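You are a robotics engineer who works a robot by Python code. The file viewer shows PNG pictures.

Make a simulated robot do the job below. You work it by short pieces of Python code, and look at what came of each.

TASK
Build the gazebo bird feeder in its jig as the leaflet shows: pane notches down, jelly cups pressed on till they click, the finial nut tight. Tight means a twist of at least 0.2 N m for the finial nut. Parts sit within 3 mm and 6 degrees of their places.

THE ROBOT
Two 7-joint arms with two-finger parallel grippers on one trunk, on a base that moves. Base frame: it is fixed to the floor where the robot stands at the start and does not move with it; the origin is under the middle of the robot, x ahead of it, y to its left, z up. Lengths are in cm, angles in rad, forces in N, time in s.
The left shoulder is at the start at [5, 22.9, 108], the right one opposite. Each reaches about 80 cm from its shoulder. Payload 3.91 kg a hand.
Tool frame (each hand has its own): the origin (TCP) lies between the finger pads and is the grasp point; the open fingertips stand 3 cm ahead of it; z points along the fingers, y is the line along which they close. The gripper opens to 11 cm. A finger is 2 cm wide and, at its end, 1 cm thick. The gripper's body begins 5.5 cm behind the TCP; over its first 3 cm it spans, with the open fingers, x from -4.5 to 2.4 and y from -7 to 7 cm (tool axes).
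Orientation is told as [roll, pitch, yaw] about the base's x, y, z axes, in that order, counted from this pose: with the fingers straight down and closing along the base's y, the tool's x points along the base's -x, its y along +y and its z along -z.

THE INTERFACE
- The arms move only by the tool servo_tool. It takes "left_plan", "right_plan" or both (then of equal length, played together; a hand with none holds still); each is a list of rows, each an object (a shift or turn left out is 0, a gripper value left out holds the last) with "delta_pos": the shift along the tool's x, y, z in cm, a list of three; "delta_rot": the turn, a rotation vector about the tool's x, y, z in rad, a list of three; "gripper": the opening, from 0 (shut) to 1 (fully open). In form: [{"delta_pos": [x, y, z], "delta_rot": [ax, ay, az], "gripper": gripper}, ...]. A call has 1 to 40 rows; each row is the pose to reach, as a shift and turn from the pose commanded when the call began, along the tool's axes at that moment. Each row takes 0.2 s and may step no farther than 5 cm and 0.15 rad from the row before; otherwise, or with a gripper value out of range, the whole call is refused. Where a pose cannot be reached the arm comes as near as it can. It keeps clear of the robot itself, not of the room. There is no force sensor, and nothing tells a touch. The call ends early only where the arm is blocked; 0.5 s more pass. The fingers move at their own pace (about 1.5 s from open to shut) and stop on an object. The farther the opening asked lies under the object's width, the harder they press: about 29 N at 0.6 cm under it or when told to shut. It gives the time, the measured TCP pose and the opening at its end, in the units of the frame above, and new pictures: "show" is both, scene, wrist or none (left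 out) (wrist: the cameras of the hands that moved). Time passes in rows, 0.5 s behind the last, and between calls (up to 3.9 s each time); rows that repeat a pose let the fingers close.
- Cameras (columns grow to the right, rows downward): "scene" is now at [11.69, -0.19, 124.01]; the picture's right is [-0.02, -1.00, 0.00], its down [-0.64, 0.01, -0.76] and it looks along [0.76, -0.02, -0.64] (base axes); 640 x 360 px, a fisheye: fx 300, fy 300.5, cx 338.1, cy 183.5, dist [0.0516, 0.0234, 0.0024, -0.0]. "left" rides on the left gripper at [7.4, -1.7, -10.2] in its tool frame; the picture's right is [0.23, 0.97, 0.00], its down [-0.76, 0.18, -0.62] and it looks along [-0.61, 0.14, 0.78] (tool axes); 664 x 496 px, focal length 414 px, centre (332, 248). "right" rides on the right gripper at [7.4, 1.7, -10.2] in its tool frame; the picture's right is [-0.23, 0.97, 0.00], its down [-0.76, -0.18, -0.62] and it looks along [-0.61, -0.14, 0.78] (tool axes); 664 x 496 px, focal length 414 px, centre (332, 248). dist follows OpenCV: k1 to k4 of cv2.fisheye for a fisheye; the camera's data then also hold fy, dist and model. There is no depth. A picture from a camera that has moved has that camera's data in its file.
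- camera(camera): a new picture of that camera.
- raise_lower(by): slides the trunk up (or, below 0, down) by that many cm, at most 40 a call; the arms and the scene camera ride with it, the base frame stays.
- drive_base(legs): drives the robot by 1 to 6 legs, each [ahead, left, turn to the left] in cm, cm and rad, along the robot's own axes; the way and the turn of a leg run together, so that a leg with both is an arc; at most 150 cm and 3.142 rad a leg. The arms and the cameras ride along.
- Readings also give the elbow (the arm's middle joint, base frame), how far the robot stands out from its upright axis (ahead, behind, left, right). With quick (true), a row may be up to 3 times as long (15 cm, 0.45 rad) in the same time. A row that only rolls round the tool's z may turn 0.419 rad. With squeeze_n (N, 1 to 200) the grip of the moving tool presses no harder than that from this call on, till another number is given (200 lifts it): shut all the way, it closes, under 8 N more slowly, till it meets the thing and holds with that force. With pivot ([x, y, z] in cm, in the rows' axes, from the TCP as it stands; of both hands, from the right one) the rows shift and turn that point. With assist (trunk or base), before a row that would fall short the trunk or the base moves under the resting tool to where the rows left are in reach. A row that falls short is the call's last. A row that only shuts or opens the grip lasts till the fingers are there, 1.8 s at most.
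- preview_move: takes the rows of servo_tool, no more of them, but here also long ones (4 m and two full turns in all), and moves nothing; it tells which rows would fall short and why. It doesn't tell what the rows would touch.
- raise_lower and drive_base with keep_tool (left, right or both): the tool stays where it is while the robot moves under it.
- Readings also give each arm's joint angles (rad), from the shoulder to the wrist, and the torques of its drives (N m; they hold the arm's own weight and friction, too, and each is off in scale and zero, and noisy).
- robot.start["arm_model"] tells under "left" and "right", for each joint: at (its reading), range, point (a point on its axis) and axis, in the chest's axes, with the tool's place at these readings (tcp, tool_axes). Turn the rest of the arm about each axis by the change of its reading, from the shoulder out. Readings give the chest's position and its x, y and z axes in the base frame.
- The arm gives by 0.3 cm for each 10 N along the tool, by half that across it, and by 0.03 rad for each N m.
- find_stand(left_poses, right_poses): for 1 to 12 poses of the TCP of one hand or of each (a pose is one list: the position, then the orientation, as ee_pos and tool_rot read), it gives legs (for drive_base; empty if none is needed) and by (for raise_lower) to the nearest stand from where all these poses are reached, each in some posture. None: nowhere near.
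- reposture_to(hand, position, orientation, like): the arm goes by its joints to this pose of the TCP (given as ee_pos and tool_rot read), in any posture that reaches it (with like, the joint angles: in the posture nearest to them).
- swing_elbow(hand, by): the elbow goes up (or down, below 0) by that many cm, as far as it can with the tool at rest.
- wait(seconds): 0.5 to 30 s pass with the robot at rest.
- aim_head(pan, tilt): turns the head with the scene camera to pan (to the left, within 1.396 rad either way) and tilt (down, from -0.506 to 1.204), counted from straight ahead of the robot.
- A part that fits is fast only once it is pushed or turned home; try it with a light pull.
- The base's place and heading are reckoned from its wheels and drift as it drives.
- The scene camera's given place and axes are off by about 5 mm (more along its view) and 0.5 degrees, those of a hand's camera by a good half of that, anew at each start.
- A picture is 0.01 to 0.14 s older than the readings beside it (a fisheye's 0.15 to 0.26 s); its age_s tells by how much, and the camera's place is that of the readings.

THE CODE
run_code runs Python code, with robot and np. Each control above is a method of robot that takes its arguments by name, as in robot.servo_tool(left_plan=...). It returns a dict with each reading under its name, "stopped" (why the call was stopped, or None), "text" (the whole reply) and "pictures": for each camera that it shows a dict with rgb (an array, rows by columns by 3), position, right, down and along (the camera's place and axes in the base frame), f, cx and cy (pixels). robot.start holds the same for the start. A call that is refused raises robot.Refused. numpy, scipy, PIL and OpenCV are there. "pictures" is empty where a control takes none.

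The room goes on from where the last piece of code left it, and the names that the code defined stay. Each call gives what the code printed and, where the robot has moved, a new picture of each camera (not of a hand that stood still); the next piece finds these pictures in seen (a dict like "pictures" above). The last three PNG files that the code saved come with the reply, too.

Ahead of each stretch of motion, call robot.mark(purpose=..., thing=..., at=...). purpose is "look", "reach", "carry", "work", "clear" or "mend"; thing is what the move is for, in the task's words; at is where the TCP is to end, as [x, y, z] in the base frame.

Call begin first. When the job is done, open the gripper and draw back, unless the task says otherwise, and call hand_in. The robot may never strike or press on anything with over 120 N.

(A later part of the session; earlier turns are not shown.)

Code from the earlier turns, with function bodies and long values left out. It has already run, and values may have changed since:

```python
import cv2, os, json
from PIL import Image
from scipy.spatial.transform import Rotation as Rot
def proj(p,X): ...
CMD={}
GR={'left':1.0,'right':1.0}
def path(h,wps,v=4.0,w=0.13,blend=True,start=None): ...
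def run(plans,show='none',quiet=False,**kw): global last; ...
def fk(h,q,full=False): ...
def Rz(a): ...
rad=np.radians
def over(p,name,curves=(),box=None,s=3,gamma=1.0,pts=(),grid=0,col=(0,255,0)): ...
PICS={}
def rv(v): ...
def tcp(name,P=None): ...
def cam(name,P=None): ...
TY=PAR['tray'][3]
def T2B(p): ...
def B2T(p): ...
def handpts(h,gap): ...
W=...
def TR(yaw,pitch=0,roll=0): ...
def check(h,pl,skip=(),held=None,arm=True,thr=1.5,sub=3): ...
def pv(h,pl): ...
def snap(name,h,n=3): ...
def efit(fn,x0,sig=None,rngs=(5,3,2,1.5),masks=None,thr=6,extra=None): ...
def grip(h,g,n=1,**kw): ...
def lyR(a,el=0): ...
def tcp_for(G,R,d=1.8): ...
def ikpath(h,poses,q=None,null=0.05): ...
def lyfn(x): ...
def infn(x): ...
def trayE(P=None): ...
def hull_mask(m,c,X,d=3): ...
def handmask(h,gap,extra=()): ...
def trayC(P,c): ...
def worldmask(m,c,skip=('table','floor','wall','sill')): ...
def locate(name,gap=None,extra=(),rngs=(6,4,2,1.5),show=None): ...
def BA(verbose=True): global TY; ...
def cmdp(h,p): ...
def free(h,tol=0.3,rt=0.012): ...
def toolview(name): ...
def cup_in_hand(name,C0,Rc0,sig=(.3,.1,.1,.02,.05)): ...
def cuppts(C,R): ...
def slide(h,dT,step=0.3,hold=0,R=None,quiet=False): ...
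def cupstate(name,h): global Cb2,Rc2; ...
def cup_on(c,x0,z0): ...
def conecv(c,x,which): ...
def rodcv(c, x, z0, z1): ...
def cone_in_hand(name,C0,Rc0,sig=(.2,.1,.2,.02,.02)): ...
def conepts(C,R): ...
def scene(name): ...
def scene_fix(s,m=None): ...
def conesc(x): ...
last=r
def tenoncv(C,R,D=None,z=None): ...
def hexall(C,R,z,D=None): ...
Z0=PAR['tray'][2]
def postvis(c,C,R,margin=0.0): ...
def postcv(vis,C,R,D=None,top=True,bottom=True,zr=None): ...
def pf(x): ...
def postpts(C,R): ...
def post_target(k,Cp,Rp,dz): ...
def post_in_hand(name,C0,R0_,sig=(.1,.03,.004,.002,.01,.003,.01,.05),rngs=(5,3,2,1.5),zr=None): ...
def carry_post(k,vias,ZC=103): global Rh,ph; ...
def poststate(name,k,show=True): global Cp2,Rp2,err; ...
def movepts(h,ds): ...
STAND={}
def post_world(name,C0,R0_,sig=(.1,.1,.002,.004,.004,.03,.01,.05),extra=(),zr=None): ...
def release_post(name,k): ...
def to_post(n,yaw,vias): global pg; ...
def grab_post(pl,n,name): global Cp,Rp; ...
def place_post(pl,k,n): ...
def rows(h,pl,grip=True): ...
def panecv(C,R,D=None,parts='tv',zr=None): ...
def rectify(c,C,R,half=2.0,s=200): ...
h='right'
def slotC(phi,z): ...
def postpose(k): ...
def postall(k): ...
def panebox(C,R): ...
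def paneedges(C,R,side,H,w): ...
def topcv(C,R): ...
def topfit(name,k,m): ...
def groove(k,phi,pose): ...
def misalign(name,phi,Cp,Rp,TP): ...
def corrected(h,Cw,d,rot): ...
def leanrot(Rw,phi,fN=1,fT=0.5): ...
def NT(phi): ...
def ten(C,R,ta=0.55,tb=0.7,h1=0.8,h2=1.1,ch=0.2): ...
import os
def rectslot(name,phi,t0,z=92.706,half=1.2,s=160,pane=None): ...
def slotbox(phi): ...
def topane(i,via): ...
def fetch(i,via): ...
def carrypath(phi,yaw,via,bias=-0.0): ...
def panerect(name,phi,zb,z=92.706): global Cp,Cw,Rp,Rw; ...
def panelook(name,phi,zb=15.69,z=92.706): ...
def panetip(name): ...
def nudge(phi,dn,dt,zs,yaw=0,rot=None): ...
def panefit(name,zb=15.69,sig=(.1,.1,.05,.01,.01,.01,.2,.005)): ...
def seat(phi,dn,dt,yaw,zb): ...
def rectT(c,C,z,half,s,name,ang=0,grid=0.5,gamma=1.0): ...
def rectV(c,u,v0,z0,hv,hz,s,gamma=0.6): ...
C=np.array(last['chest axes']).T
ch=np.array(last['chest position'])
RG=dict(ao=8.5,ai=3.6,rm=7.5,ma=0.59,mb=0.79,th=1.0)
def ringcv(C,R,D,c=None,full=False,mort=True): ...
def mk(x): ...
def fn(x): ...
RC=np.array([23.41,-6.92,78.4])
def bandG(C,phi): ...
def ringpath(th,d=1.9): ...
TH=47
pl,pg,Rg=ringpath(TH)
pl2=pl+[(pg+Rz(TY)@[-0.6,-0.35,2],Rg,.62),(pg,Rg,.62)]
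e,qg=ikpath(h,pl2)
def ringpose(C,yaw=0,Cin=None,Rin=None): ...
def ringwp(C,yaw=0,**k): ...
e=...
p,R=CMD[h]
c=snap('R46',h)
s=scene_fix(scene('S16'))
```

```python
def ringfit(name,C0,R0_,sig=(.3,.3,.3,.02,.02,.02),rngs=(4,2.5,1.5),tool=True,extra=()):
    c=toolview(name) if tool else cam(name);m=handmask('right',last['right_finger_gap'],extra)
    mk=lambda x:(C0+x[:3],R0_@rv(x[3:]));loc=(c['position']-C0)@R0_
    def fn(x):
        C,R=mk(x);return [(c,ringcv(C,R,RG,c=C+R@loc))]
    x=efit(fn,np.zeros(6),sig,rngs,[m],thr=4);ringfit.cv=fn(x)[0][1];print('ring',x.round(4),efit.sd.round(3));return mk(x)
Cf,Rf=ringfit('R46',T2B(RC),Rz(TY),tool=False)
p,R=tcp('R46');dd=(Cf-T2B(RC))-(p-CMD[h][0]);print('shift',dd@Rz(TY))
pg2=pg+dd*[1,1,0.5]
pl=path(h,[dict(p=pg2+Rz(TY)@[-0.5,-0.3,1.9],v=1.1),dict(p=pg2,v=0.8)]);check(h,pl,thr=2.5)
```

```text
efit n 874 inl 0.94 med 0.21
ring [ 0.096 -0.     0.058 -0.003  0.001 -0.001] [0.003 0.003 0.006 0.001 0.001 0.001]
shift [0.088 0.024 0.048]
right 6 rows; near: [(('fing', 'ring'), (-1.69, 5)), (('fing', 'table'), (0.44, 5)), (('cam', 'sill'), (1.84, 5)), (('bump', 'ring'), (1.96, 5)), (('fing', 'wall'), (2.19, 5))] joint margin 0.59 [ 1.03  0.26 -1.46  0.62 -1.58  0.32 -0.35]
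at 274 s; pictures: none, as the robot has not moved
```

```python
run({h:pl})
if free(h):
    grip(h,0.0)
    c=snap('R47',h)
    p,R=tcp('R47');Cin,Rin=ringfit('R47',R.T@(Cf-p),R.T@Rf)
    print(Cin,B2T(p+R@Cin),Rot.from_matrix(R@Rin@Rz(-TY)).as_rotvec())
    over(toolview('R47'),'a.png',ringfit.cv,s=2,gamma=0.7)
```

```text
t 276.0 stopped: None chest [26.4, -9.49, 121.11]
  right [ 96.2  -15.04  79.24] [ 0.001  0.82  -2.503] gap 6.83 err [-0.01 -0.08  0.07] [-0.001 -0.     0.004]
     q [1.028, 0.258, -1.47, 0.62, -1.567, 0.321, -0.36] tau [17.27, 0.32, 2.72, 0.04, 0.23, -0.89, -0.08]
free [-0.05  0.02 -0.01] 0.0045
t 277.1 stopped: None chest [26.36, -9.48, 121.11]
  right [ 96.12 -14.93  79.33] [ 0.001  0.82  -2.504] gap 4.85 err [-0.09  0.03  0.16] [-0.001 -0.     0.003]
     q [1.03, 0.258, -1.466, 0.618, -1.566, 0.321, -0.363] tau [16.25, 0.43, 1.91, -0.33, -0.02, -0.5, 0.02]
R47 {'cam': [24.94, -12.97, 79.24], 'meas': [25.03, -12.93, 79.33], 'fk': [25.18, -12.92, 79.3], 'cmd': [25.12, -12.98, 79.17]} {'cam': [-0.0, -0.0004, 0.0031], 'meas': [-0.0007, -0.0002, 0.0028], 'fk': [0.0003, -0.0026, 0.0021]}
efit n 338 inl 0.78 med 0.28
ring [-0.146 -0.039  0.072  0.    -0.024 -0.006] [0.006 0.006 0.008 0.001 0.002 0.001]
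[ 0.399 -6.012  1.866] [23.446 -6.921 78.303] [-0.001 -0.023 -0.007]
a.png box (0, 0) s 2
at 277 s; pictures: scene, right, a.png
```

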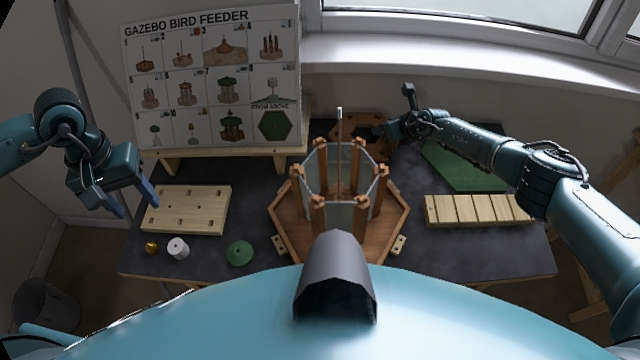

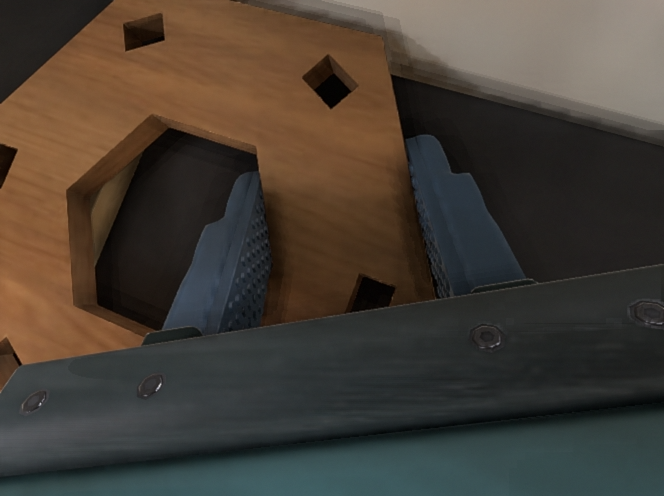

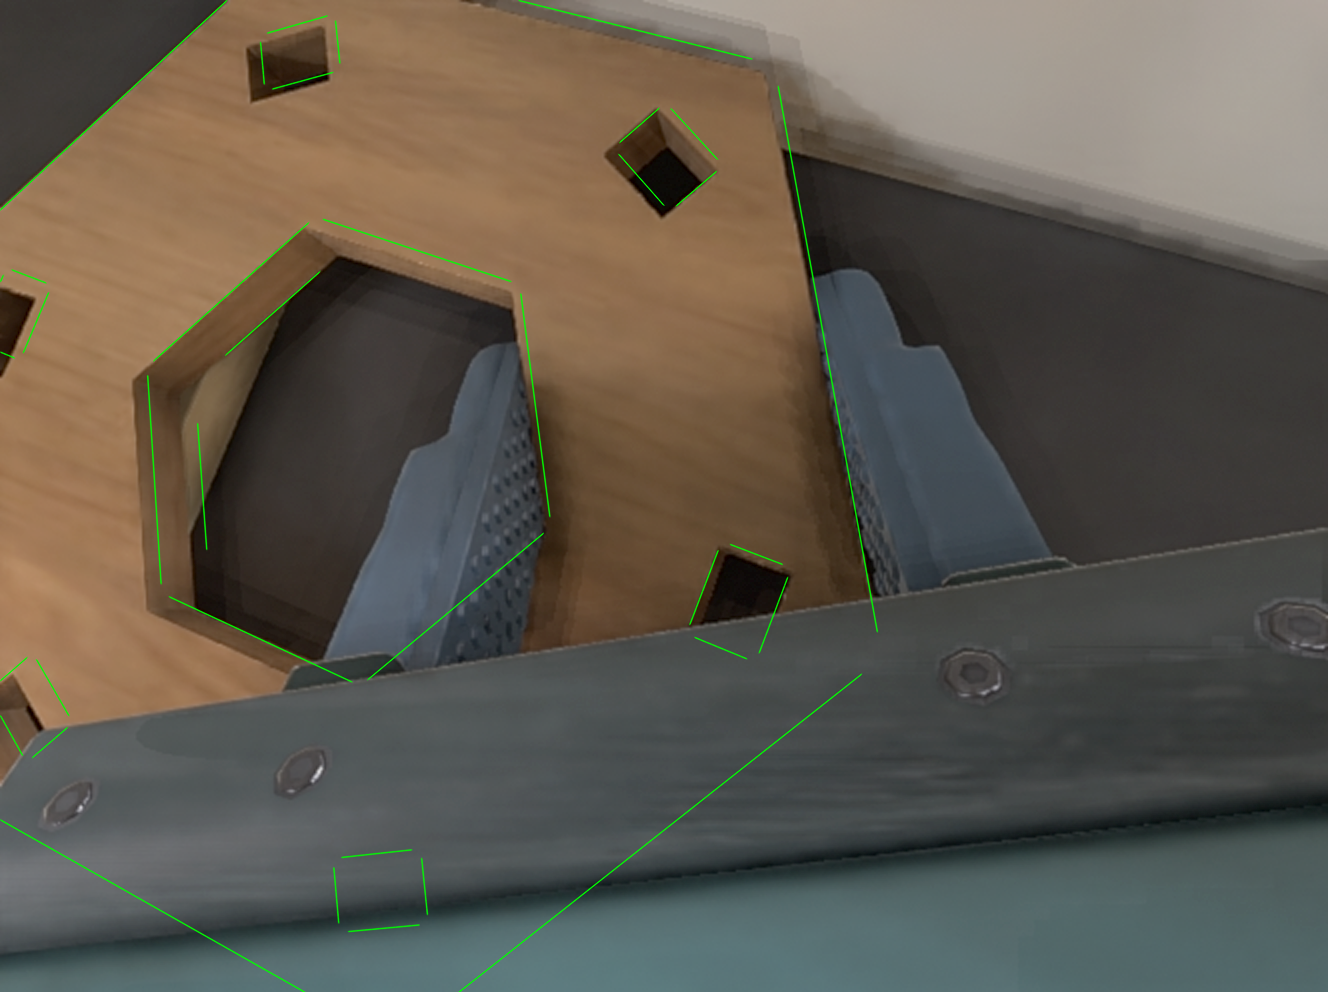

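```python
Cin,Rin=ringfit('R47',R.T@(Cf-p),R.T@Rf,rngs=(12,9,5,2.5,1.5))
print(Cin,B2T(p+R@Cin),Rot.from_matrix(R@Rin@Rz(-TY)).as_rotvec())
over(toolview('R47'),'a.png',ringfit.cv,s=2,gamma=0.7)
W.pop('ring',None)
def ringpts(Cin,Rin):
    X=[]
    for k in range(6):
        for a in(8.5,7,5.3,3.65):
            r=a/np.cos(np.pi/6);A=r*np.array([np.cos(rad(60*k-30)),np.sin(rad(60*k-30)),0]);B=r*np.array([np.cos(rad(60*k+30)),np.sin(rad(60*k+30)),0])
            for z in(0,-1.2): X+=list(np.linspace(A,B,9)+[0,0,z])
    return Cin+np.array(X)@Rin.T
HR=ringpts(Cin,Rin)
c0=B2T(CMD[h][0]+CMD[h][1]@Cin)
wps=[dict(p=CMD[h][0]+Rz(TY)@[-0.2,0,1.2],v=0.7),dict(p=CMD[h][0]+Rz(TY)@[-0.7,-0.1,3.4],v=1.3),ringwp([18.8,-9,88.5],v=2.8),ringwp([17.8,-9,97],5,v=3.5),ringwp([14,-6.5,108.5],20,v=3.5),ringwp([8,-3.5,110.6],40,v=3.2),ringwp([0.5,0,110.2],60,v=2.8),ringwp([0,0,108],60,v=1.8),ringwp([0,0,99],60,v=2.5),ringwp([0,0,95.6],60,v=1.3)]
pl=path(h,wps);check(h,pl,held=HR,thr=2.6);pv(h,pl)
```

```text
efit n 620 inl 0.82 med 0.29
ring [-0.15  -0.131 -0.247  0.003  0.001  0.01 ] [0.003 0.003 0.005 0.001 0.001 0.001]
[ 0.394 -6.105  1.548] [23.194 -6.959 78.516] [-0.     0.002  0.009]
a.png box (0, 0) s 2
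right 27 rows; near: [(('held', 'jig0'), (0.04, 0)), (('held', 'wall'), (0.21, 0)), (('held', 'post330'), (0.5, 26)), (('held', 'post270'), (0.5, 26)), (('held', 'post30'), (0.5, 26)), (('held', 'post210'), (0.5, 26)), (('held', 'post90'), (0.5, 26)), (('held', 'post150'), (0.5, 26)), (('fing', 'table'), (0.56, 0)), (('held', 'rim0'), (0.85, 2))] joint margin 0.61 [ 1.18  0.59 -1.38  1.53 -1.3   0.9  -0.86]
every row is in reach
at 277 s; pictures: scene, a.png
```

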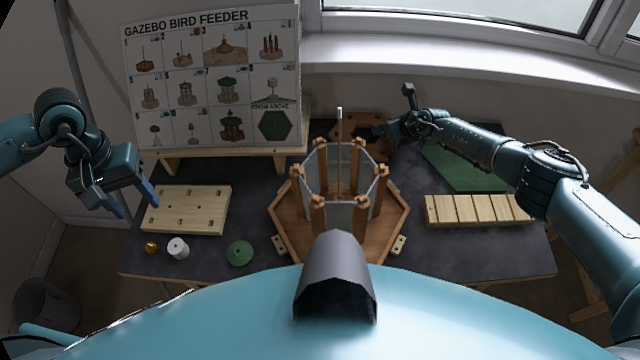

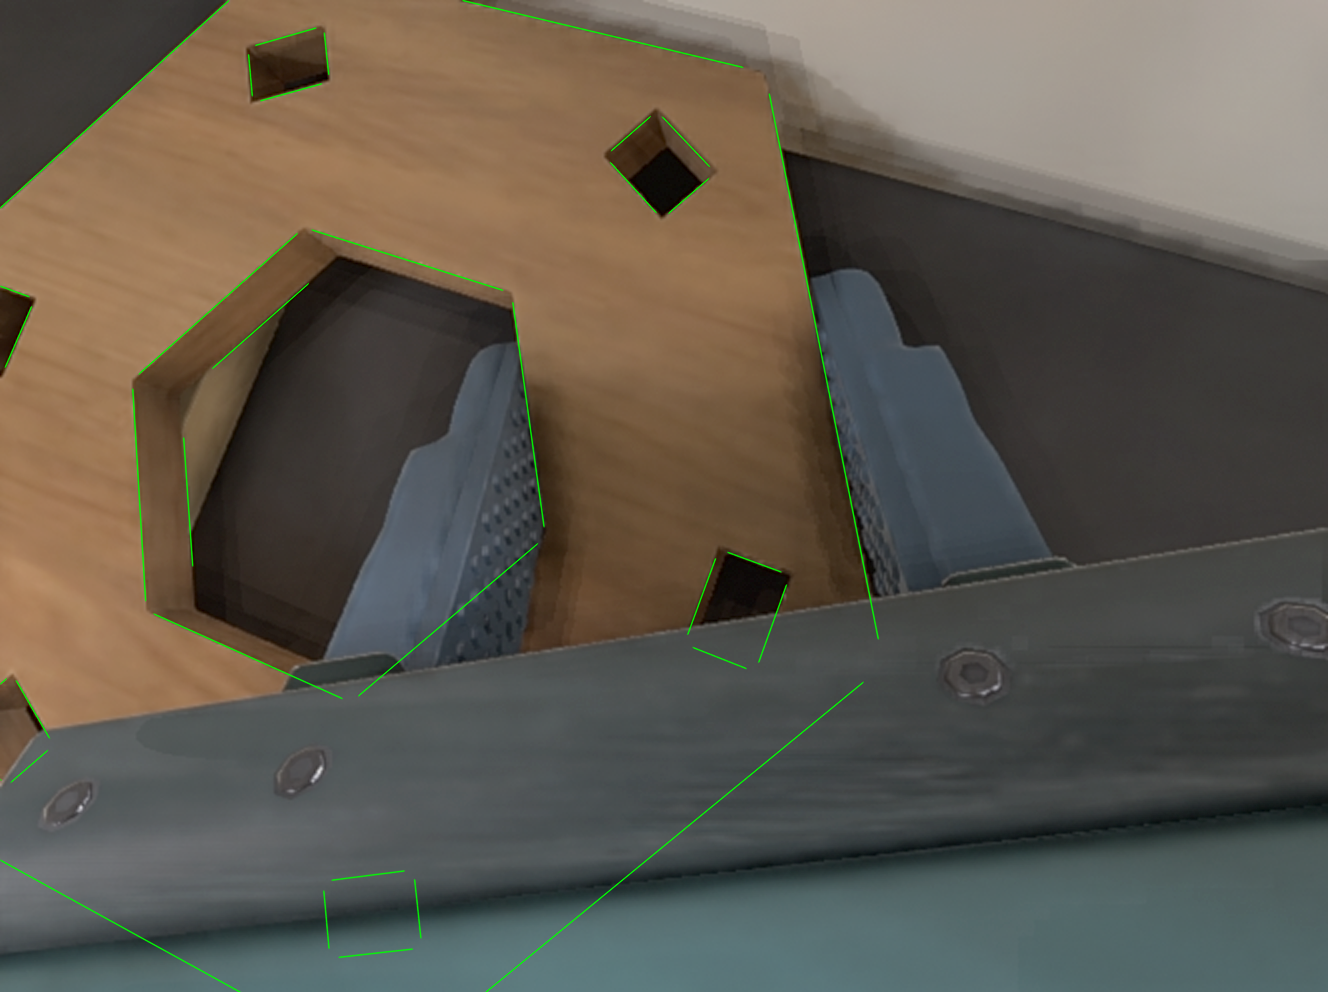

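```python
wps[-1]=ringwp([0,0,96.5],60,v=1.5)
pl=path(h,wps);check(h,pl,held=HR,thr=3.5,skip=['table','wall','jig0','rim0','rim5','rim1']+['set%d_%d'%(a,j) for a in range(0,360,60) for j in range(3)]+['post90','post150','post210','post270'])
check(h,pl[:18],held=HR,thr=3.5,skip=['table','jig0','rim0','rim5','rim1'])
```

```text
right 26 rows; near: [(('held', 'post330'), (1.4, 25)), (('held', 'post30'), (1.4, 25)), (('fing', 'rod'), (1.78, 20)), (('held', 'floor'), (1.79, 1)), (('cam', 'sill'), (1.86, 0)), (('held', 'sill'), (1.95, 7)), (('held', 'rod'), (2.25, 15)), (('fing', 'post330'), (2.52, 25)), (('fing', 'post30'), (2.55, 25)), (('bump', 'roof'), (3.08, 0))] joint margin 0.61 [ 1.2   0.59 -1.38  1.54 -1.3   0.91 -0.84]
right 18 rows; near: [(('held', 'wall'), (0.21, 0)), (('held', 'post330'), (1.4, 8)), (('held', 'floor'), (1.79, 1)), (('cam', 'sill'), (1.86, 0)), (('held', 'sill'), (1.95, 7)), (('held', 'rod'), (2.25, 15)), (('fing', 'wall'), (2.7, 0)), (('bump', 'roof'), (3.08, 0)), (('body', 'roof'), (3.3, 0))] joint margin 0.61 [ 1.45  0.62 -1.31  1.57 -1.22  1.06 -0.62]
at 277 s; pictures: none, as the robot has not moved
```

```python
robot.mark(purpose='carry',thing='ring',at=ringpose([0,0,93.9],60)[0].round(1).tolist())
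run({h:pl});free(h)
c=snap('R48',h)
Cin,Rin=ringfit('R48',Cin,Rin,rngs=(8,5,2.5,1.5))
p,R=tcp('R48');print(B2T(p+R@Cin),Rot.from_matrix(R@Rin@Rz(-TY-rad(60))).as_rotvec())
over(c,'a.png',[q@R.T+p for q in ringfit.cv]+sum([ten(*postpose(k),0.5,0.7,0.8,1.1,0.175)[1:] for k in STAND],[]),s=2)
s=scene_fix(scene('S17'));over(s,'b.png',[],box=(270,90,470,250),s=6,gamma=0.7)
```

```text
t 282.7 stopped: None chest [26.44, -9.49, 120.8]
  right [76.12 -5.52 97.29] [ 0.008  0.821 -1.463] gap 4.84 err [0.09 0.07 0.01] [-0.001 -0.004 -0.002]
     q [1.239, 0.597, -1.435, 1.548, -1.262, 0.88, -0.852] tau [15.73, 0.61, 4.61, 0.4, 0.63, -0.78, 0.06]
free [ 0.08  0.06 -0.1 ] 0.0034
R48 {'cam': [6.09, -1.46, 97.25], 'meas': [6.19, -1.38, 97.29], 'fk': [6.16, -1.41, 97.07], 'cmd': [6.09, -1.44, 97.28]} {'cam': [-0.0003, -0.0022, -0.0021], 'meas': [-0.0012, -0.0038, -0.0022], 'fk': [-0.0009, -0.0032, 0.0003]}
efit n 579 inl 0.73 med 0.24
ring [-0.107  0.031  0.109 -0.035  0.078 -0.002] [0.004 0.003 0.004 0.001 0.001 0.001]
[ 0.089  0.04  96.257] [-0.086 -0.003 -0.004]
a.png box (0, 0) s 2
efit n 215 inl 0.87 med 0.18
scene fix [-0.029 -0.022 -0.223  0.001 -0.    -0.   ]
b.png box (270, 90) s 6
at 283 s; pictures: scene, right, a.png, b.png
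```

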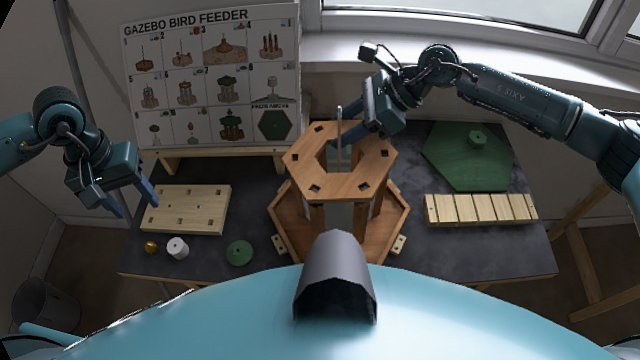

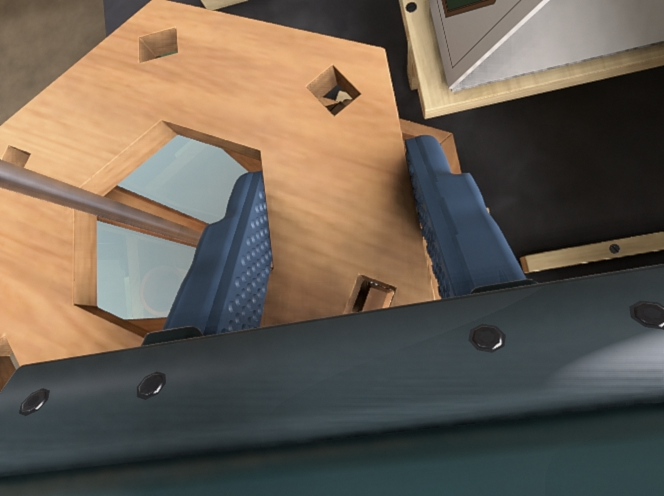

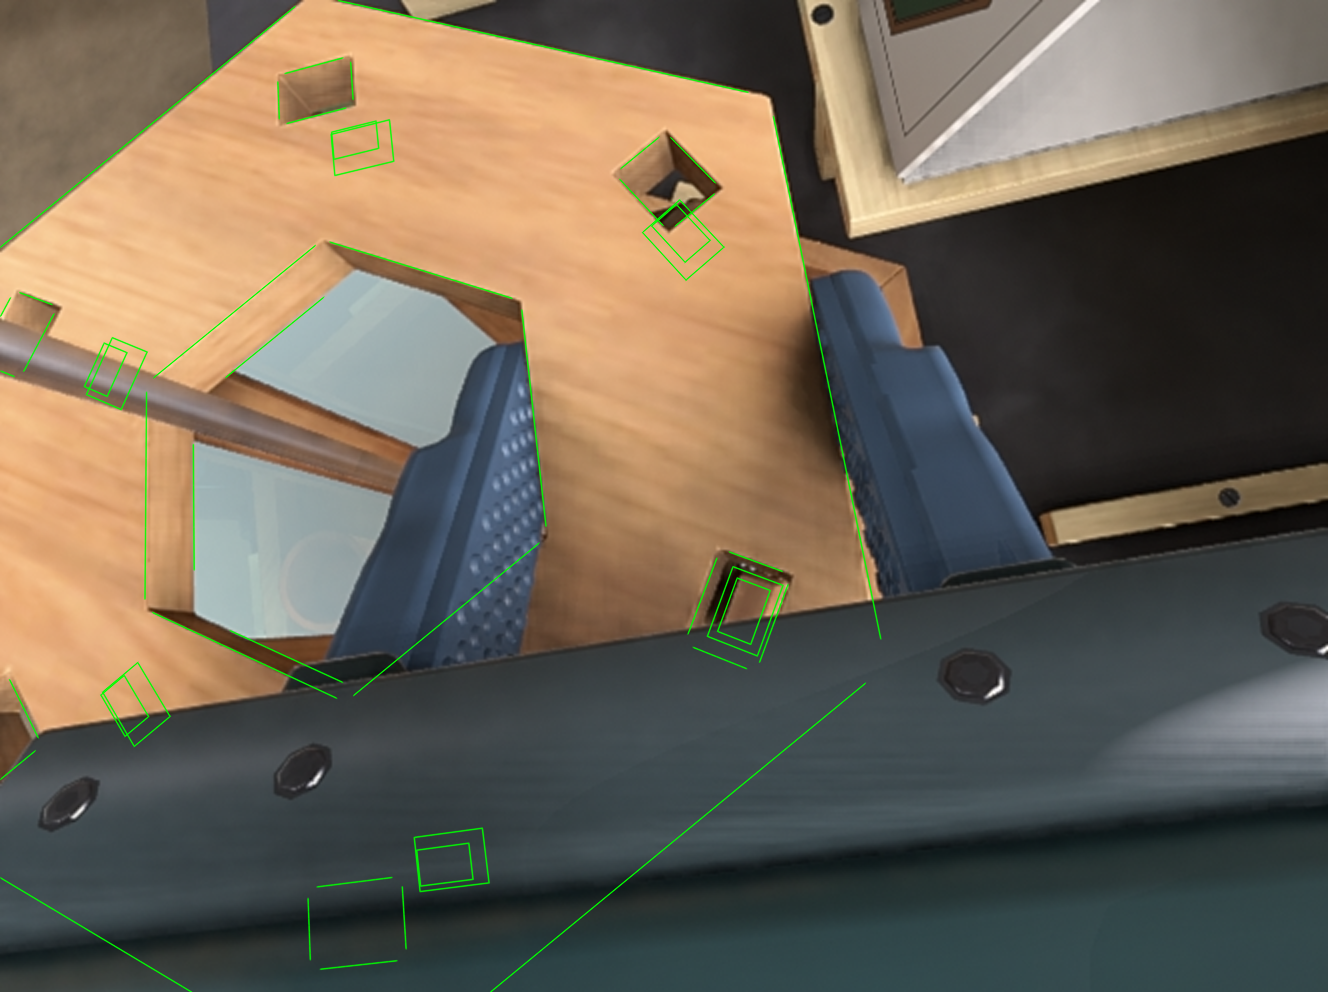

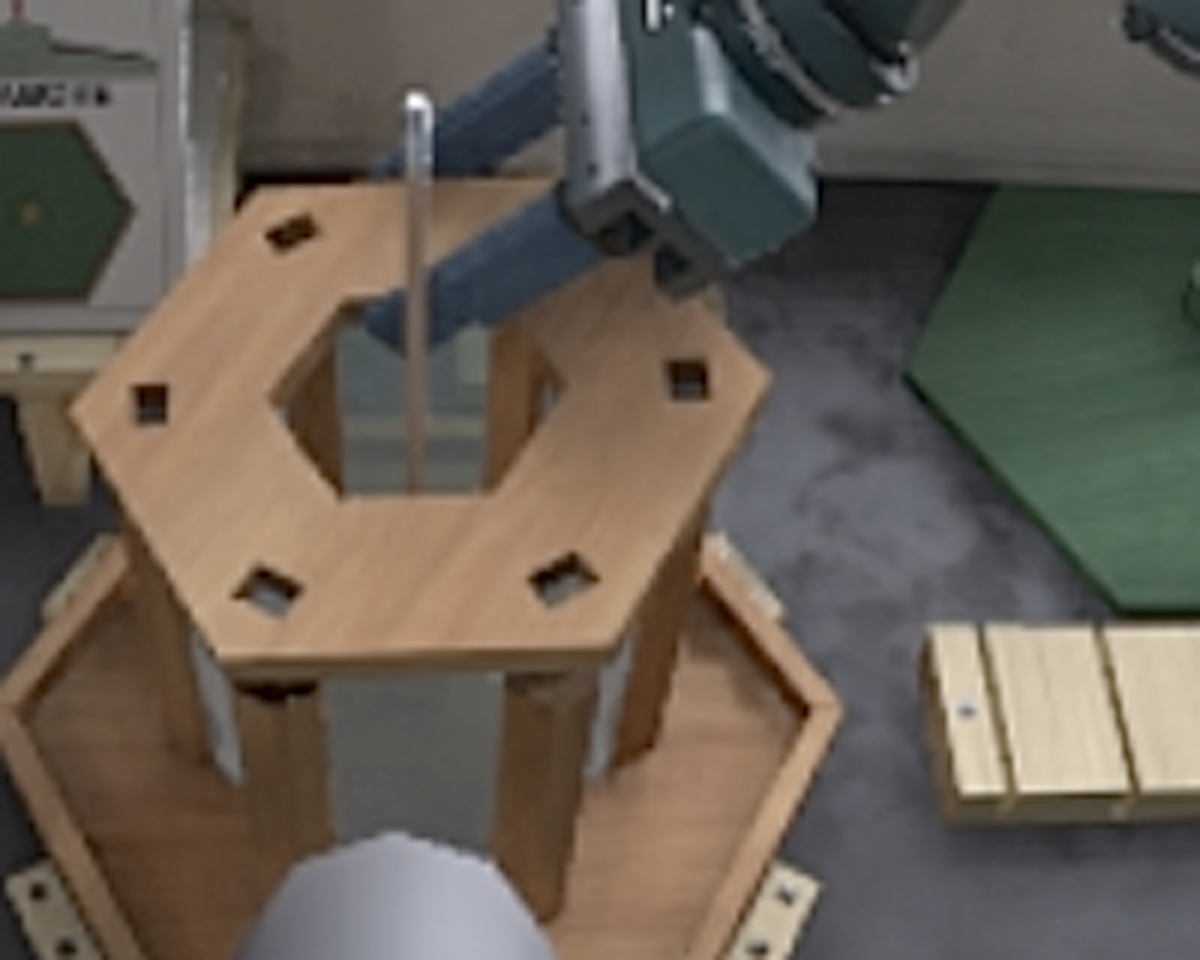

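```python
def rodmask(name):
    p,R=tcp(name);X=np.array([T2B([a,b,z]) for a in(-.5,.5) for b in(-.5,.5) for z in(96.5,104)]);return (X-p)@R
Cin,Rin=ringfit('R48',Cin,Rin,rngs=(2.5,1.5,1.2),extra=[rodmask('R48')])
snap('R48b',h);Cin2,Rin2=ringfit('R48b',Cin,Rin,rngs=(2.5,1.5,1.2),extra=[rodmask('R48')])
p,R=tcp('R48b');Cw,Rw=p+R@Cin,R@Rin
def ringscene(s,Cw,Rw,sig=(.3,.3,.05,.003,.003,.02)):
    m=np.zeros((360,640),np.uint8);p,R=CMD[h]
    for k,X in handpts(h,last['right_finger_gap']).items():
        uv=proj(s,X@R.T+p).astype(np.int32);cv2.fillConvexPoly(m,cv2.convexHull(uv),1)
    m=cv2.dilate(m,np.ones((3,3),np.uint8));m[:,337:343]=1
    loc=(s['position']-Cw)@Rw;mk=lambda x:(Cw+Rz(TY)@x[:3],rv(x[3:])@Rw)
    def fn(x):
        C,R=mk(x);return [(s,ringcv(C,R,RG,c=C+R@loc))]
    x=efit(fn,np.zeros(6),sig,(2.5,1.5,1),[m],thr=4);ringscene.cv=fn(x)[0][1];print('scene shift',x.round(4),efit.sd.round(3));return mk(x)
Cs,Rs=ringscene(s,Cw,Rw);print(B2T(Cw),B2T(Cs),Rot.from_matrix(Rs@Rz(-TY-rad(60))).as_rotvec())
over(s,'a.png',ringscene.cv,box=(275,110,405,220),s=9,gamma=0.7)
```

```text
efit n 617 inl 0.80 med 0.26
ring [-0.023 -0.001  0.01  -0.004 -0.004  0.   ] [0.004 0.003 0.005 0.001 0.001 0.001]
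R48b {'cam': [6.09, -1.46, 97.25], 'meas': [6.19, -1.38, 97.29], 'fk': [6.16, -1.41, 97.07], 'cmd': [6.09, -1.44, 97.28]} {'cam': [-0.0003, -0.0022, -0.0021], 'meas': [-0.0012, -0.0038, -0.0022], 'fk': [-0.0009, -0.0032, 0.0003]}
efit n 614 inl 0.80 med 0.26
ring [ 0.001 -0.    -0.    -0.     0.    -0.   ] [0.004 0.003 0.005 0.001 0.001 0.001]
efit n 238 inl 0.94 med 0.16
scene shift [ 0.004 -0.093  0.125  0.003 -0.004 -0.004] [0.054 0.011 0.068 0.004 0.004 0.003]
[ 0.088  0.031 96.234] [ 0.092 -0.062 96.359] [-0.081 -0.013 -0.007]
a.png box (275, 110) s 9
at 283 s; pictures: a.png
```

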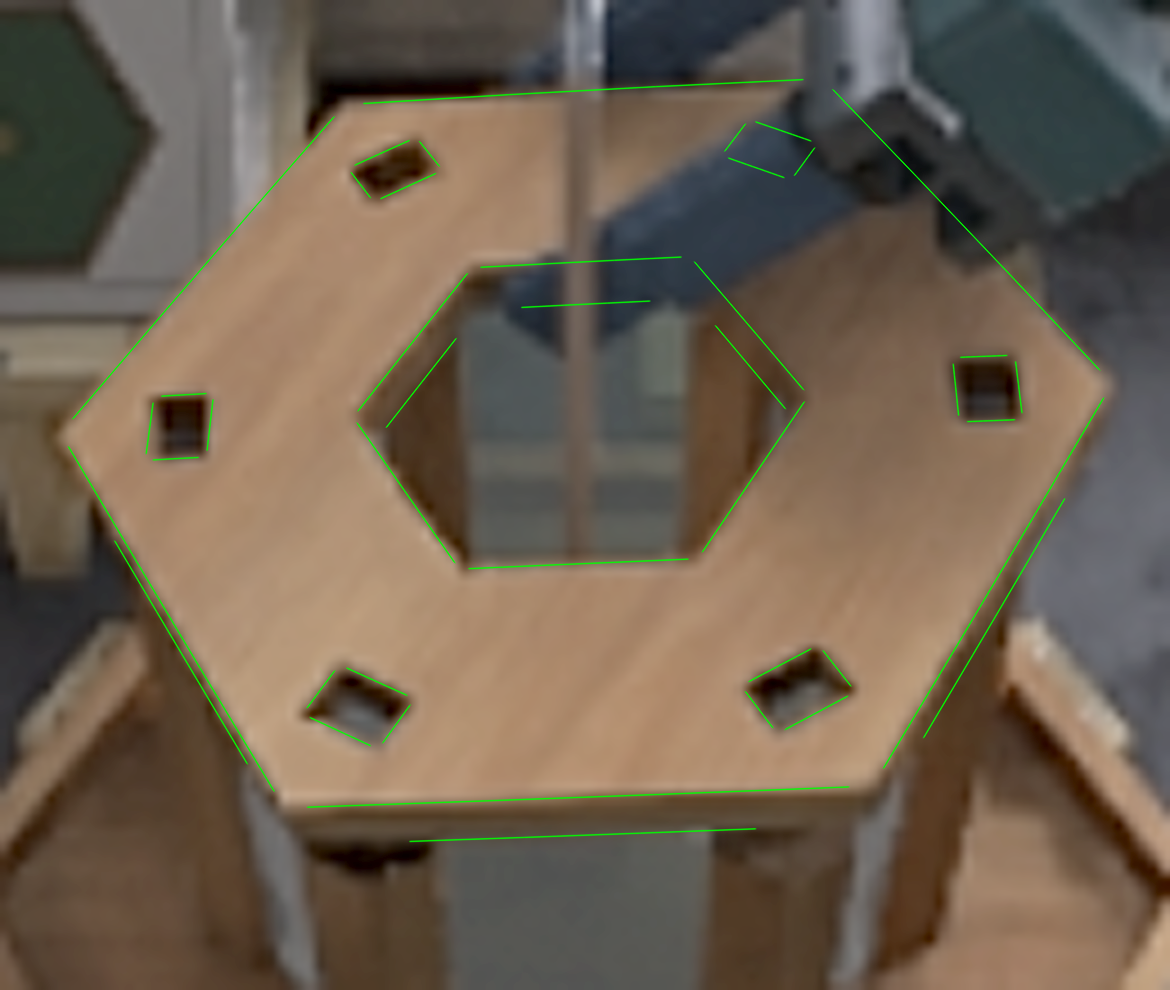

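```python
Cm=(Cw+Cs)/2;rot=-(Rot.from_matrix(Rw@Rz(-TY-rad(60))).as_rotvec()+Rot.from_matrix(Rs@Rz(-TY-rad(60))).as_rotvec())/2;print(rot)
pn,Rn=corrected(h,Cm,T2B([0,0,95.45])-Cm,rot)
pl=path(h,[dict(p=pn,R=Rn,v=0.3,w=0.03)]);print(len(pl))
HR=ringpts(Cin,Rin);check(h,pl,held=HR,thr=1)
run({h:pl});free(h)
c=snap('R49',h)
Cin,Rin=ringfit('R49',Cin,Rin,rngs=(4,2.5,1.5),extra=[rodmask('R49')])
p,R=tcp('R49');Cw,Rw=p+R@Cin,R@Rin;print(B2T(Cw),Rot.from_matrix(Rw@Rz(-TY-rad(60))).as_rotvec())
s=scene_fix(scene('S18'));Cs,Rs=ringscene(s,Cw,Rw);print(B2T(Cs),Rot.from_matrix(Rs@Rz(-TY-rad(60))).as_rotvec())
def nomten(k): return ten(T2B([7.505*np.cos(rad(k)),7.505*np.sin(rad(k)),Z0]),Rz(TY+rad(k)),0.5,0.7,0.8,1.1,0.175)[1:]
ims=[]
for k in(30,330):
    ims.append(rectT(c,7.505*np.array([np.cos(rad(k)),np.sin(rad(k))]),93.8,1.6,180,None,ang=k,grid=0.25,gamma=0.5))
Image.fromarray(np.hstack(ims)).save('a.png')
over(c,'b.png',[q@R.T+p for q in ringfit.cv]+sum([nomten(k) for k in STAND],[]),box=(280,40,440,340),s=4,gamma=0.6)
```

```text
[0.083 0.011 0.005]
5
right 5 rows; near: [(('held', 'post30'), (0.35, 4)), (('held', 'post330'), (0.35, 4)), (('held', 'post90'), (0.38, 4)), (('held', 'post270'), (0.38, 4)), (('held', 'post150'), (0.41, 4)), (('held', 'post210'), (0.41, 4))] joint margin 0.96 [ 1.15  0.61 -1.37  1.53 -1.21  0.86 -0.95]
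t 284.0 stopped: None chest [26.43, -9.5, 120.79]
  right [75.96 -5.55 96.36] [ 0.002  0.907 -1.461] gap 4.84 err [0.01 0.08 0.06] [ 0.001 -0.001 -0.001]
     q [1.162, 0.607, -1.386, 1.529, -1.197, 0.846, -0.963] tau [15.62, 0.78, 5.07, 0.74, 1.01, -0.7, -0.05]
free [ 0.01  0.1  -0.02] 0.0046
R49 {'cam': [6.02, -1.65, 96.36], 'meas': [6.03, -1.39, 96.36], 'fk': [6.04, -1.36, 96.21], 'cmd': [6.01, -1.47, 96.3]} {'cam': [0.0022, -0.0032, -0.0012], 'meas': [0.0009, -0.0013, -0.0009], 'fk': [0.0037, -0.0028, 0.0005]}
efit n 612 inl 0.79 med 0.25
ring [ 0.005  0.    -0.001 -0.     0.    -0.001] [0.004 0.003 0.004 0.001 0.001 0.001]
[-0.04   0.022 95.481] [0.001 0.002 0.003]
efit n 210 inl 0.88 med 0.19
scene fix [-0.03  -0.024 -0.245  0.    -0.    -0.001]
efit n 227 inl 0.95 med 0.14
scene shift [ 0.071 -0.057 -0.004 -0.005 -0.006  0.002] [0.034 0.011 0.041 0.004 0.004 0.003]
[ 0.03  -0.035 95.477] [-0.004 -0.004  0.004]
b.png box (280, 40) s 4
at 284 s; pictures: scene, right, a.png, b.png
```

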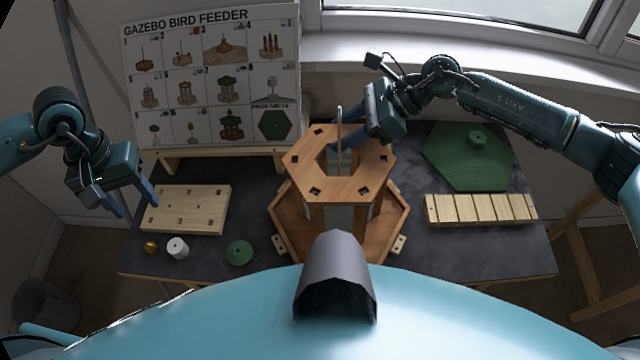

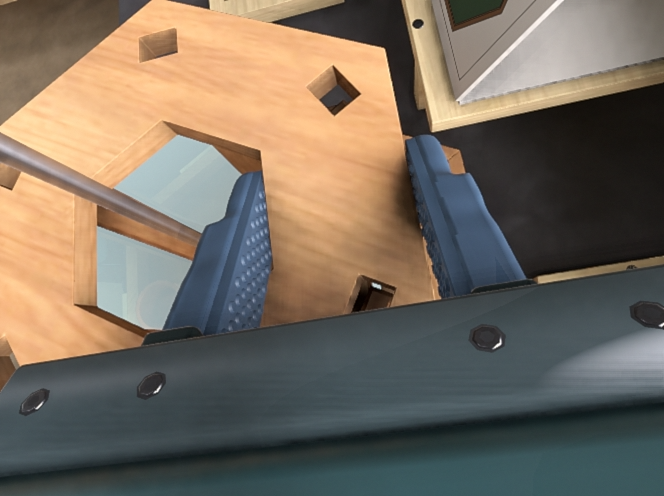

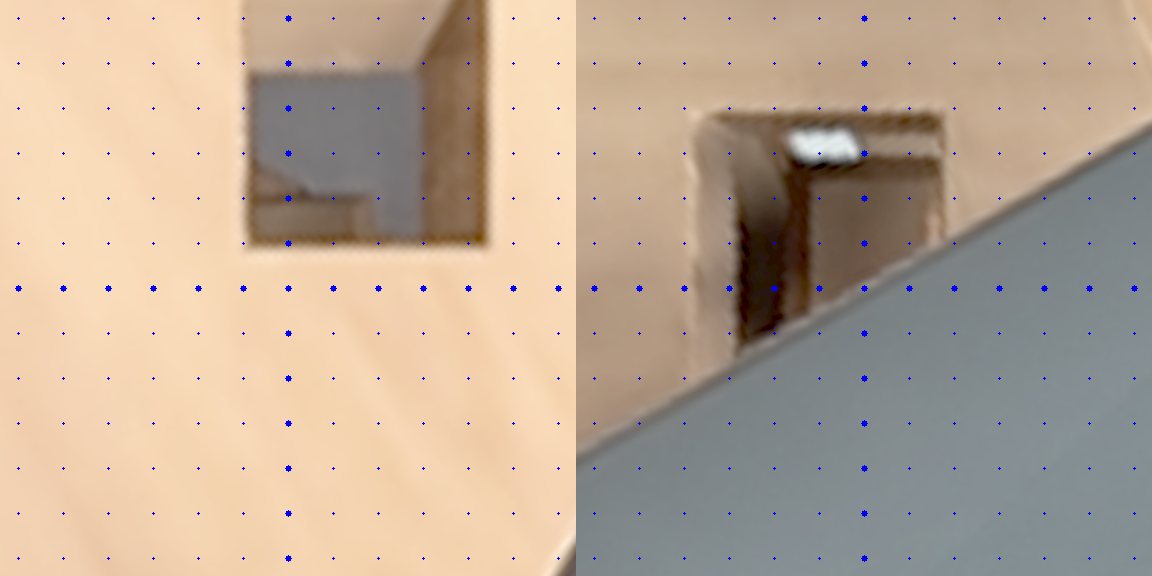

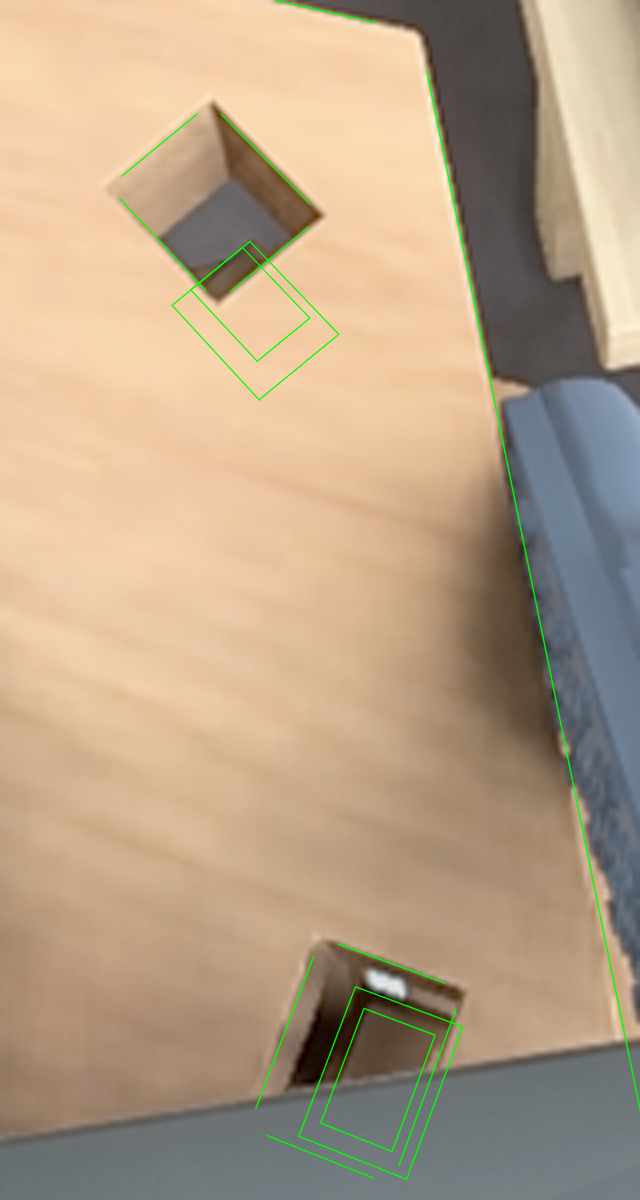

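```python
pn,Rn=corrected(h,Cw,Rz(TY)@[0.05,0.01,0],[0,0,-0.003])
t0=last['right_joint torques'][0]
run({h:[(pn+[0,0,-z],Rn,0.) for z in(0.25,0.5,0.72,0.95)]})
if free(h,0.22) and last['right_joint torques'][0]>t0-1.5:
    run({h:[(pn+[0,0,-z],Rn,0.) for z in(1.25,1.5,1.7,1.85)]});free(h)
c=snap('R50',h)
Cin,Rin=ringfit('R50',Cin,Rin,rngs=(6,4,2.5,1.5),extra=[rodmask('R50')])
p,R=tcp('R50');Cw,Rw=p+R@Cin,R@Rin;print(B2T(Cw),Rot.from_matrix(Rw@Rz(-TY-rad(60))).as_rotvec())
s=scene_fix(scene('S19'));Cs,Rs=ringscene(s,Cw,Rw);print(B2T(Cs),Rot.from_matrix(Rs@Rz(-TY-rad(60))).as_rotvec())
over(s,'b.png',[],box=(270,90,420,250),s=7,gamma=0.7);over(c,'a.png',[],box=(0,0,480,380),s=2.5,gamma=0.8)
```

```text
t 285.3 stopped: None chest [26.4, -9.53, 121.24]
  right [75.99 -5.58 95.46] [ 0.002  0.907 -1.461] gap 4.84 err [-0.01  0.06  0.11] [ 0.001 -0.001  0.002]
     q [1.15, 0.6, -1.403, 1.506, -1.185, 0.831, -0.995] tau [15.51, 0.79, 4.59, 0.81, 0.74, -0.69, 0.04]
free [0.01 0.04 0.07] 0.0038
t 286.3 stopped: None chest [26.36, -9.54, 121.25]
  right [76.06 -5.74 94.63] [ 0.001  0.903 -1.461] gap 4.84 err [ 0.06 -0.1   0.18] [-0.003 -0.001  0.003]
     q [1.14, 0.593, -1.407, 1.494, -1.189, 0.827, -1.005] tau [13.88, 1.24, 3.38, 0.26, 0.17, -0.46, -0.05]
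free [ 0.03 -0.02  0.21] 0.0042
R50 {'cam': [6.07, -1.49, 94.72], 'meas': [6.11, -1.59, 94.63], 'fk': [6.06, -1.42, 94.68], 'cmd': [6.06, -1.48, 94.45]} {'cam': [-0.0033, 0.0004, 0.0027], 'meas': [-0.0031, -0.0011, 0.0029], 'fk': [-0.0023, -0.0015, 0.0032]}
efit n 609 inl 0.77 med 0.25
ring [-0.    -0.001 -0.001 -0.     0.001  0.   ] [0.004 0.003 0.004 0.001 0.001 0.001]
[ 0.009 -0.017 93.855] [-0.004  0.004  0.003]
efit n 205 inl 0.87 med 0.22
scene fix [-0.024 -0.023 -0.256  0.001 -0.    -0.001]
efit n 232 inl 0.88 med 0.18
scene shift [ 0.008 -0.044 -0.082  0.001 -0.01  -0.005] [0.062 0.014 0.085 0.003 0.005 0.004]
[ 0.017 -0.061 93.773] [-0.003 -0.006 -0.002]
b.png box (270, 90) s 7
a.png box (0, 0) s 2.5
at 286 s; pictures: scene, right, b.png, a.png
```

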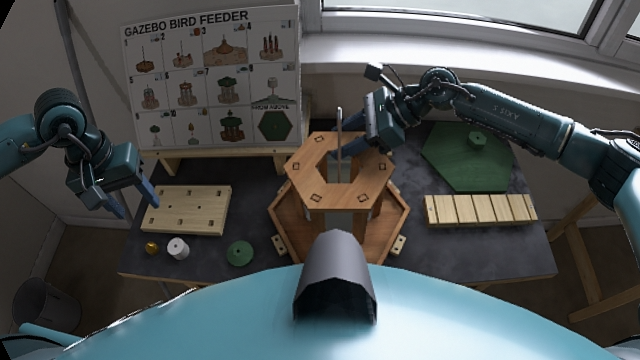

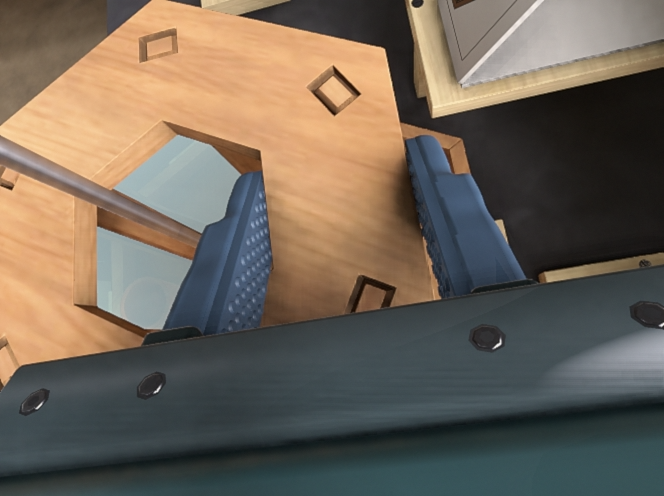

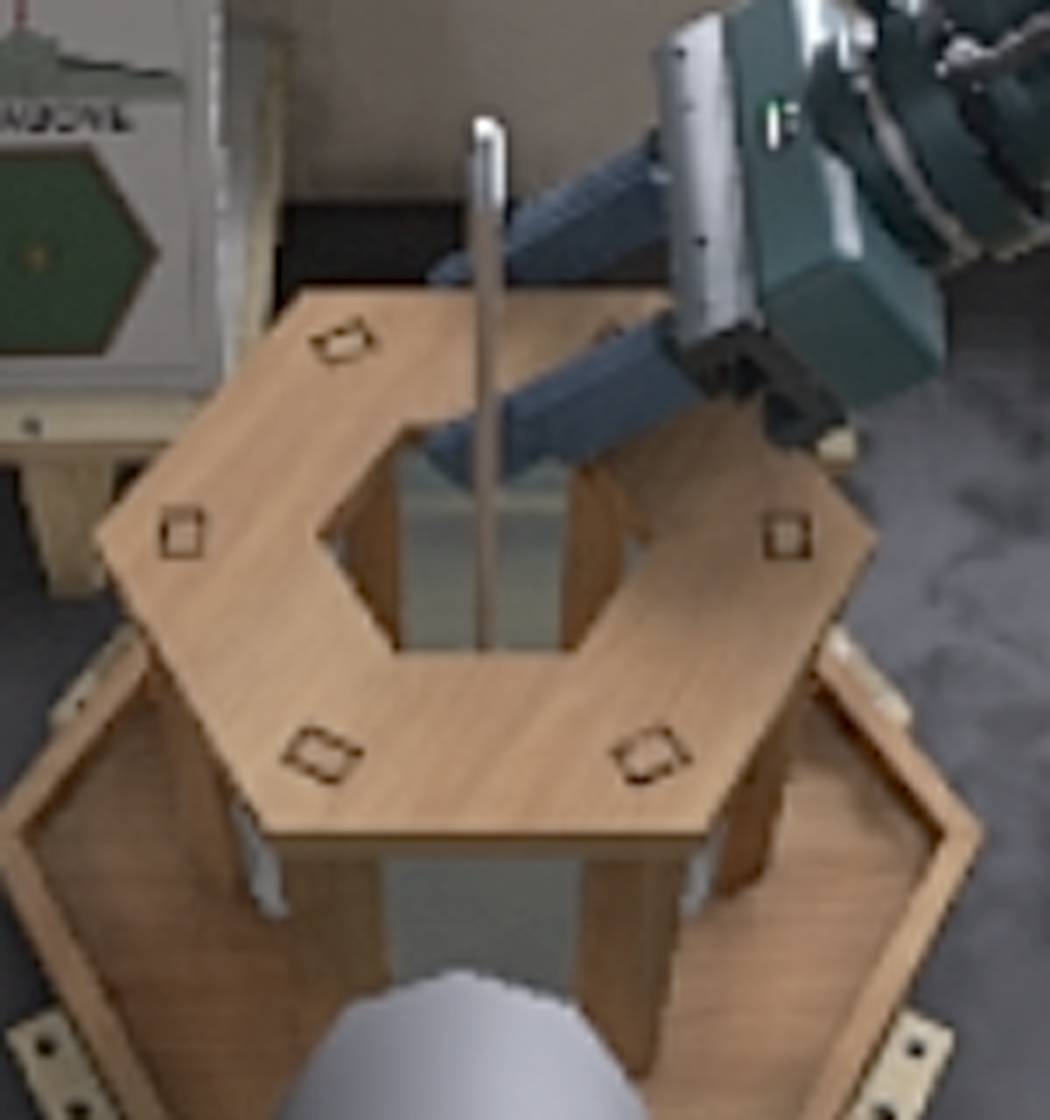

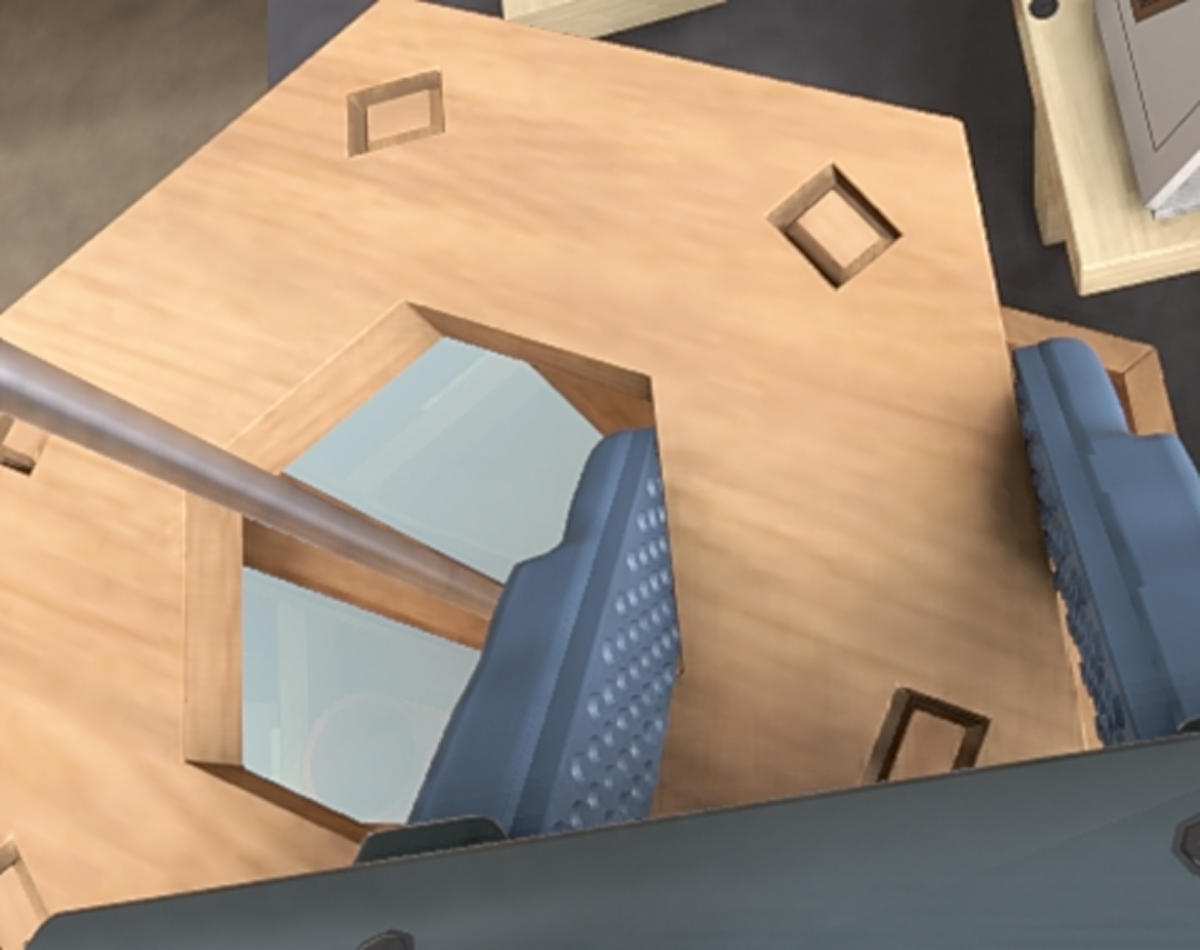

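```python
K0=T2B([17.9,-35.06,83.5])
for n in PICS:
    c_=cam(n)
    if PICS[n]['cam']=='scene': continue
    d_=K0-c_['position']
    if d_@c_['along']<3: continue
    uv=np.ravel(proj(c_,K0))
    if -20<uv[0]<680 and -20<uv[1]<330: print(n,uv.round(0).tolist(),B2T(c_['position']).round(0).tolist(),round(np.linalg.norm(d_)),round(np.degrees(np.arcsin(-d_[2]/np.linalg.norm(d_)))))
Lc=T2B([20,20,92])
for n in PICS:
    c_=cam(n)
    if PICS[n]['cam']=='scene': continue
    d_=Lc-c_['position']
    if d_@c_['along']<3: continue
    uv=np.ravel(proj(c_,Lc))
    if -20<uv[0]<680 and -20<uv[1]<330: print('leaf',n,uv.round(0).tolist(),B2T(c_['position']).round(0).tolist(),round(np.linalg.norm(d_)))
over(s,'a.png',[],box=(410,110,530,200),s=9,gamma=0.6,grid=10)
print(sorted(os.listdir('.')))
```

```text
R2 [340.0, 270.0] [-14.0, -29.0, 119.0] 48 48
L8 [352.0, 220.0] [-13.0, 14.0, 81.0] 58 -3
L9 [351.0, 225.0] [-13.0, 14.0, 80.0] 58 -3
R34 [485.0, 305.0] [8.0, 7.0, 120.0] 57 40
R35 [487.0, 314.0] [8.0, 7.0, 119.0] 56 39
R43 [592.0, 288.0] [-5.0, 7.0, 120.0] 61 37
R44 [601.0, 295.0] [-5.0, 7.0, 119.0] 60 36
leaf L1 [255.0, 109.0] [-29.0, 33.0, 111.0] 54
leaf R13 [449.0, -1.0] [-1.0, -6.0, 126.0] 48
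leaf R14 [450.0, 0.0] [-1.0, -6.0, 126.0] 47
leaf R15 [451.0, -9.0] [-1.0, -6.0, 125.0] 47
a.png box (410, 110) s 9
['.link', '.mark', '.new', '.shown', 'a.png', 'b.png', 'c.png', 'd.png', 'l.png', 'l2.png', 'now.json', 'pics', 'printed.txt', 'r.png']
at 286 s; pictures: a.png
```

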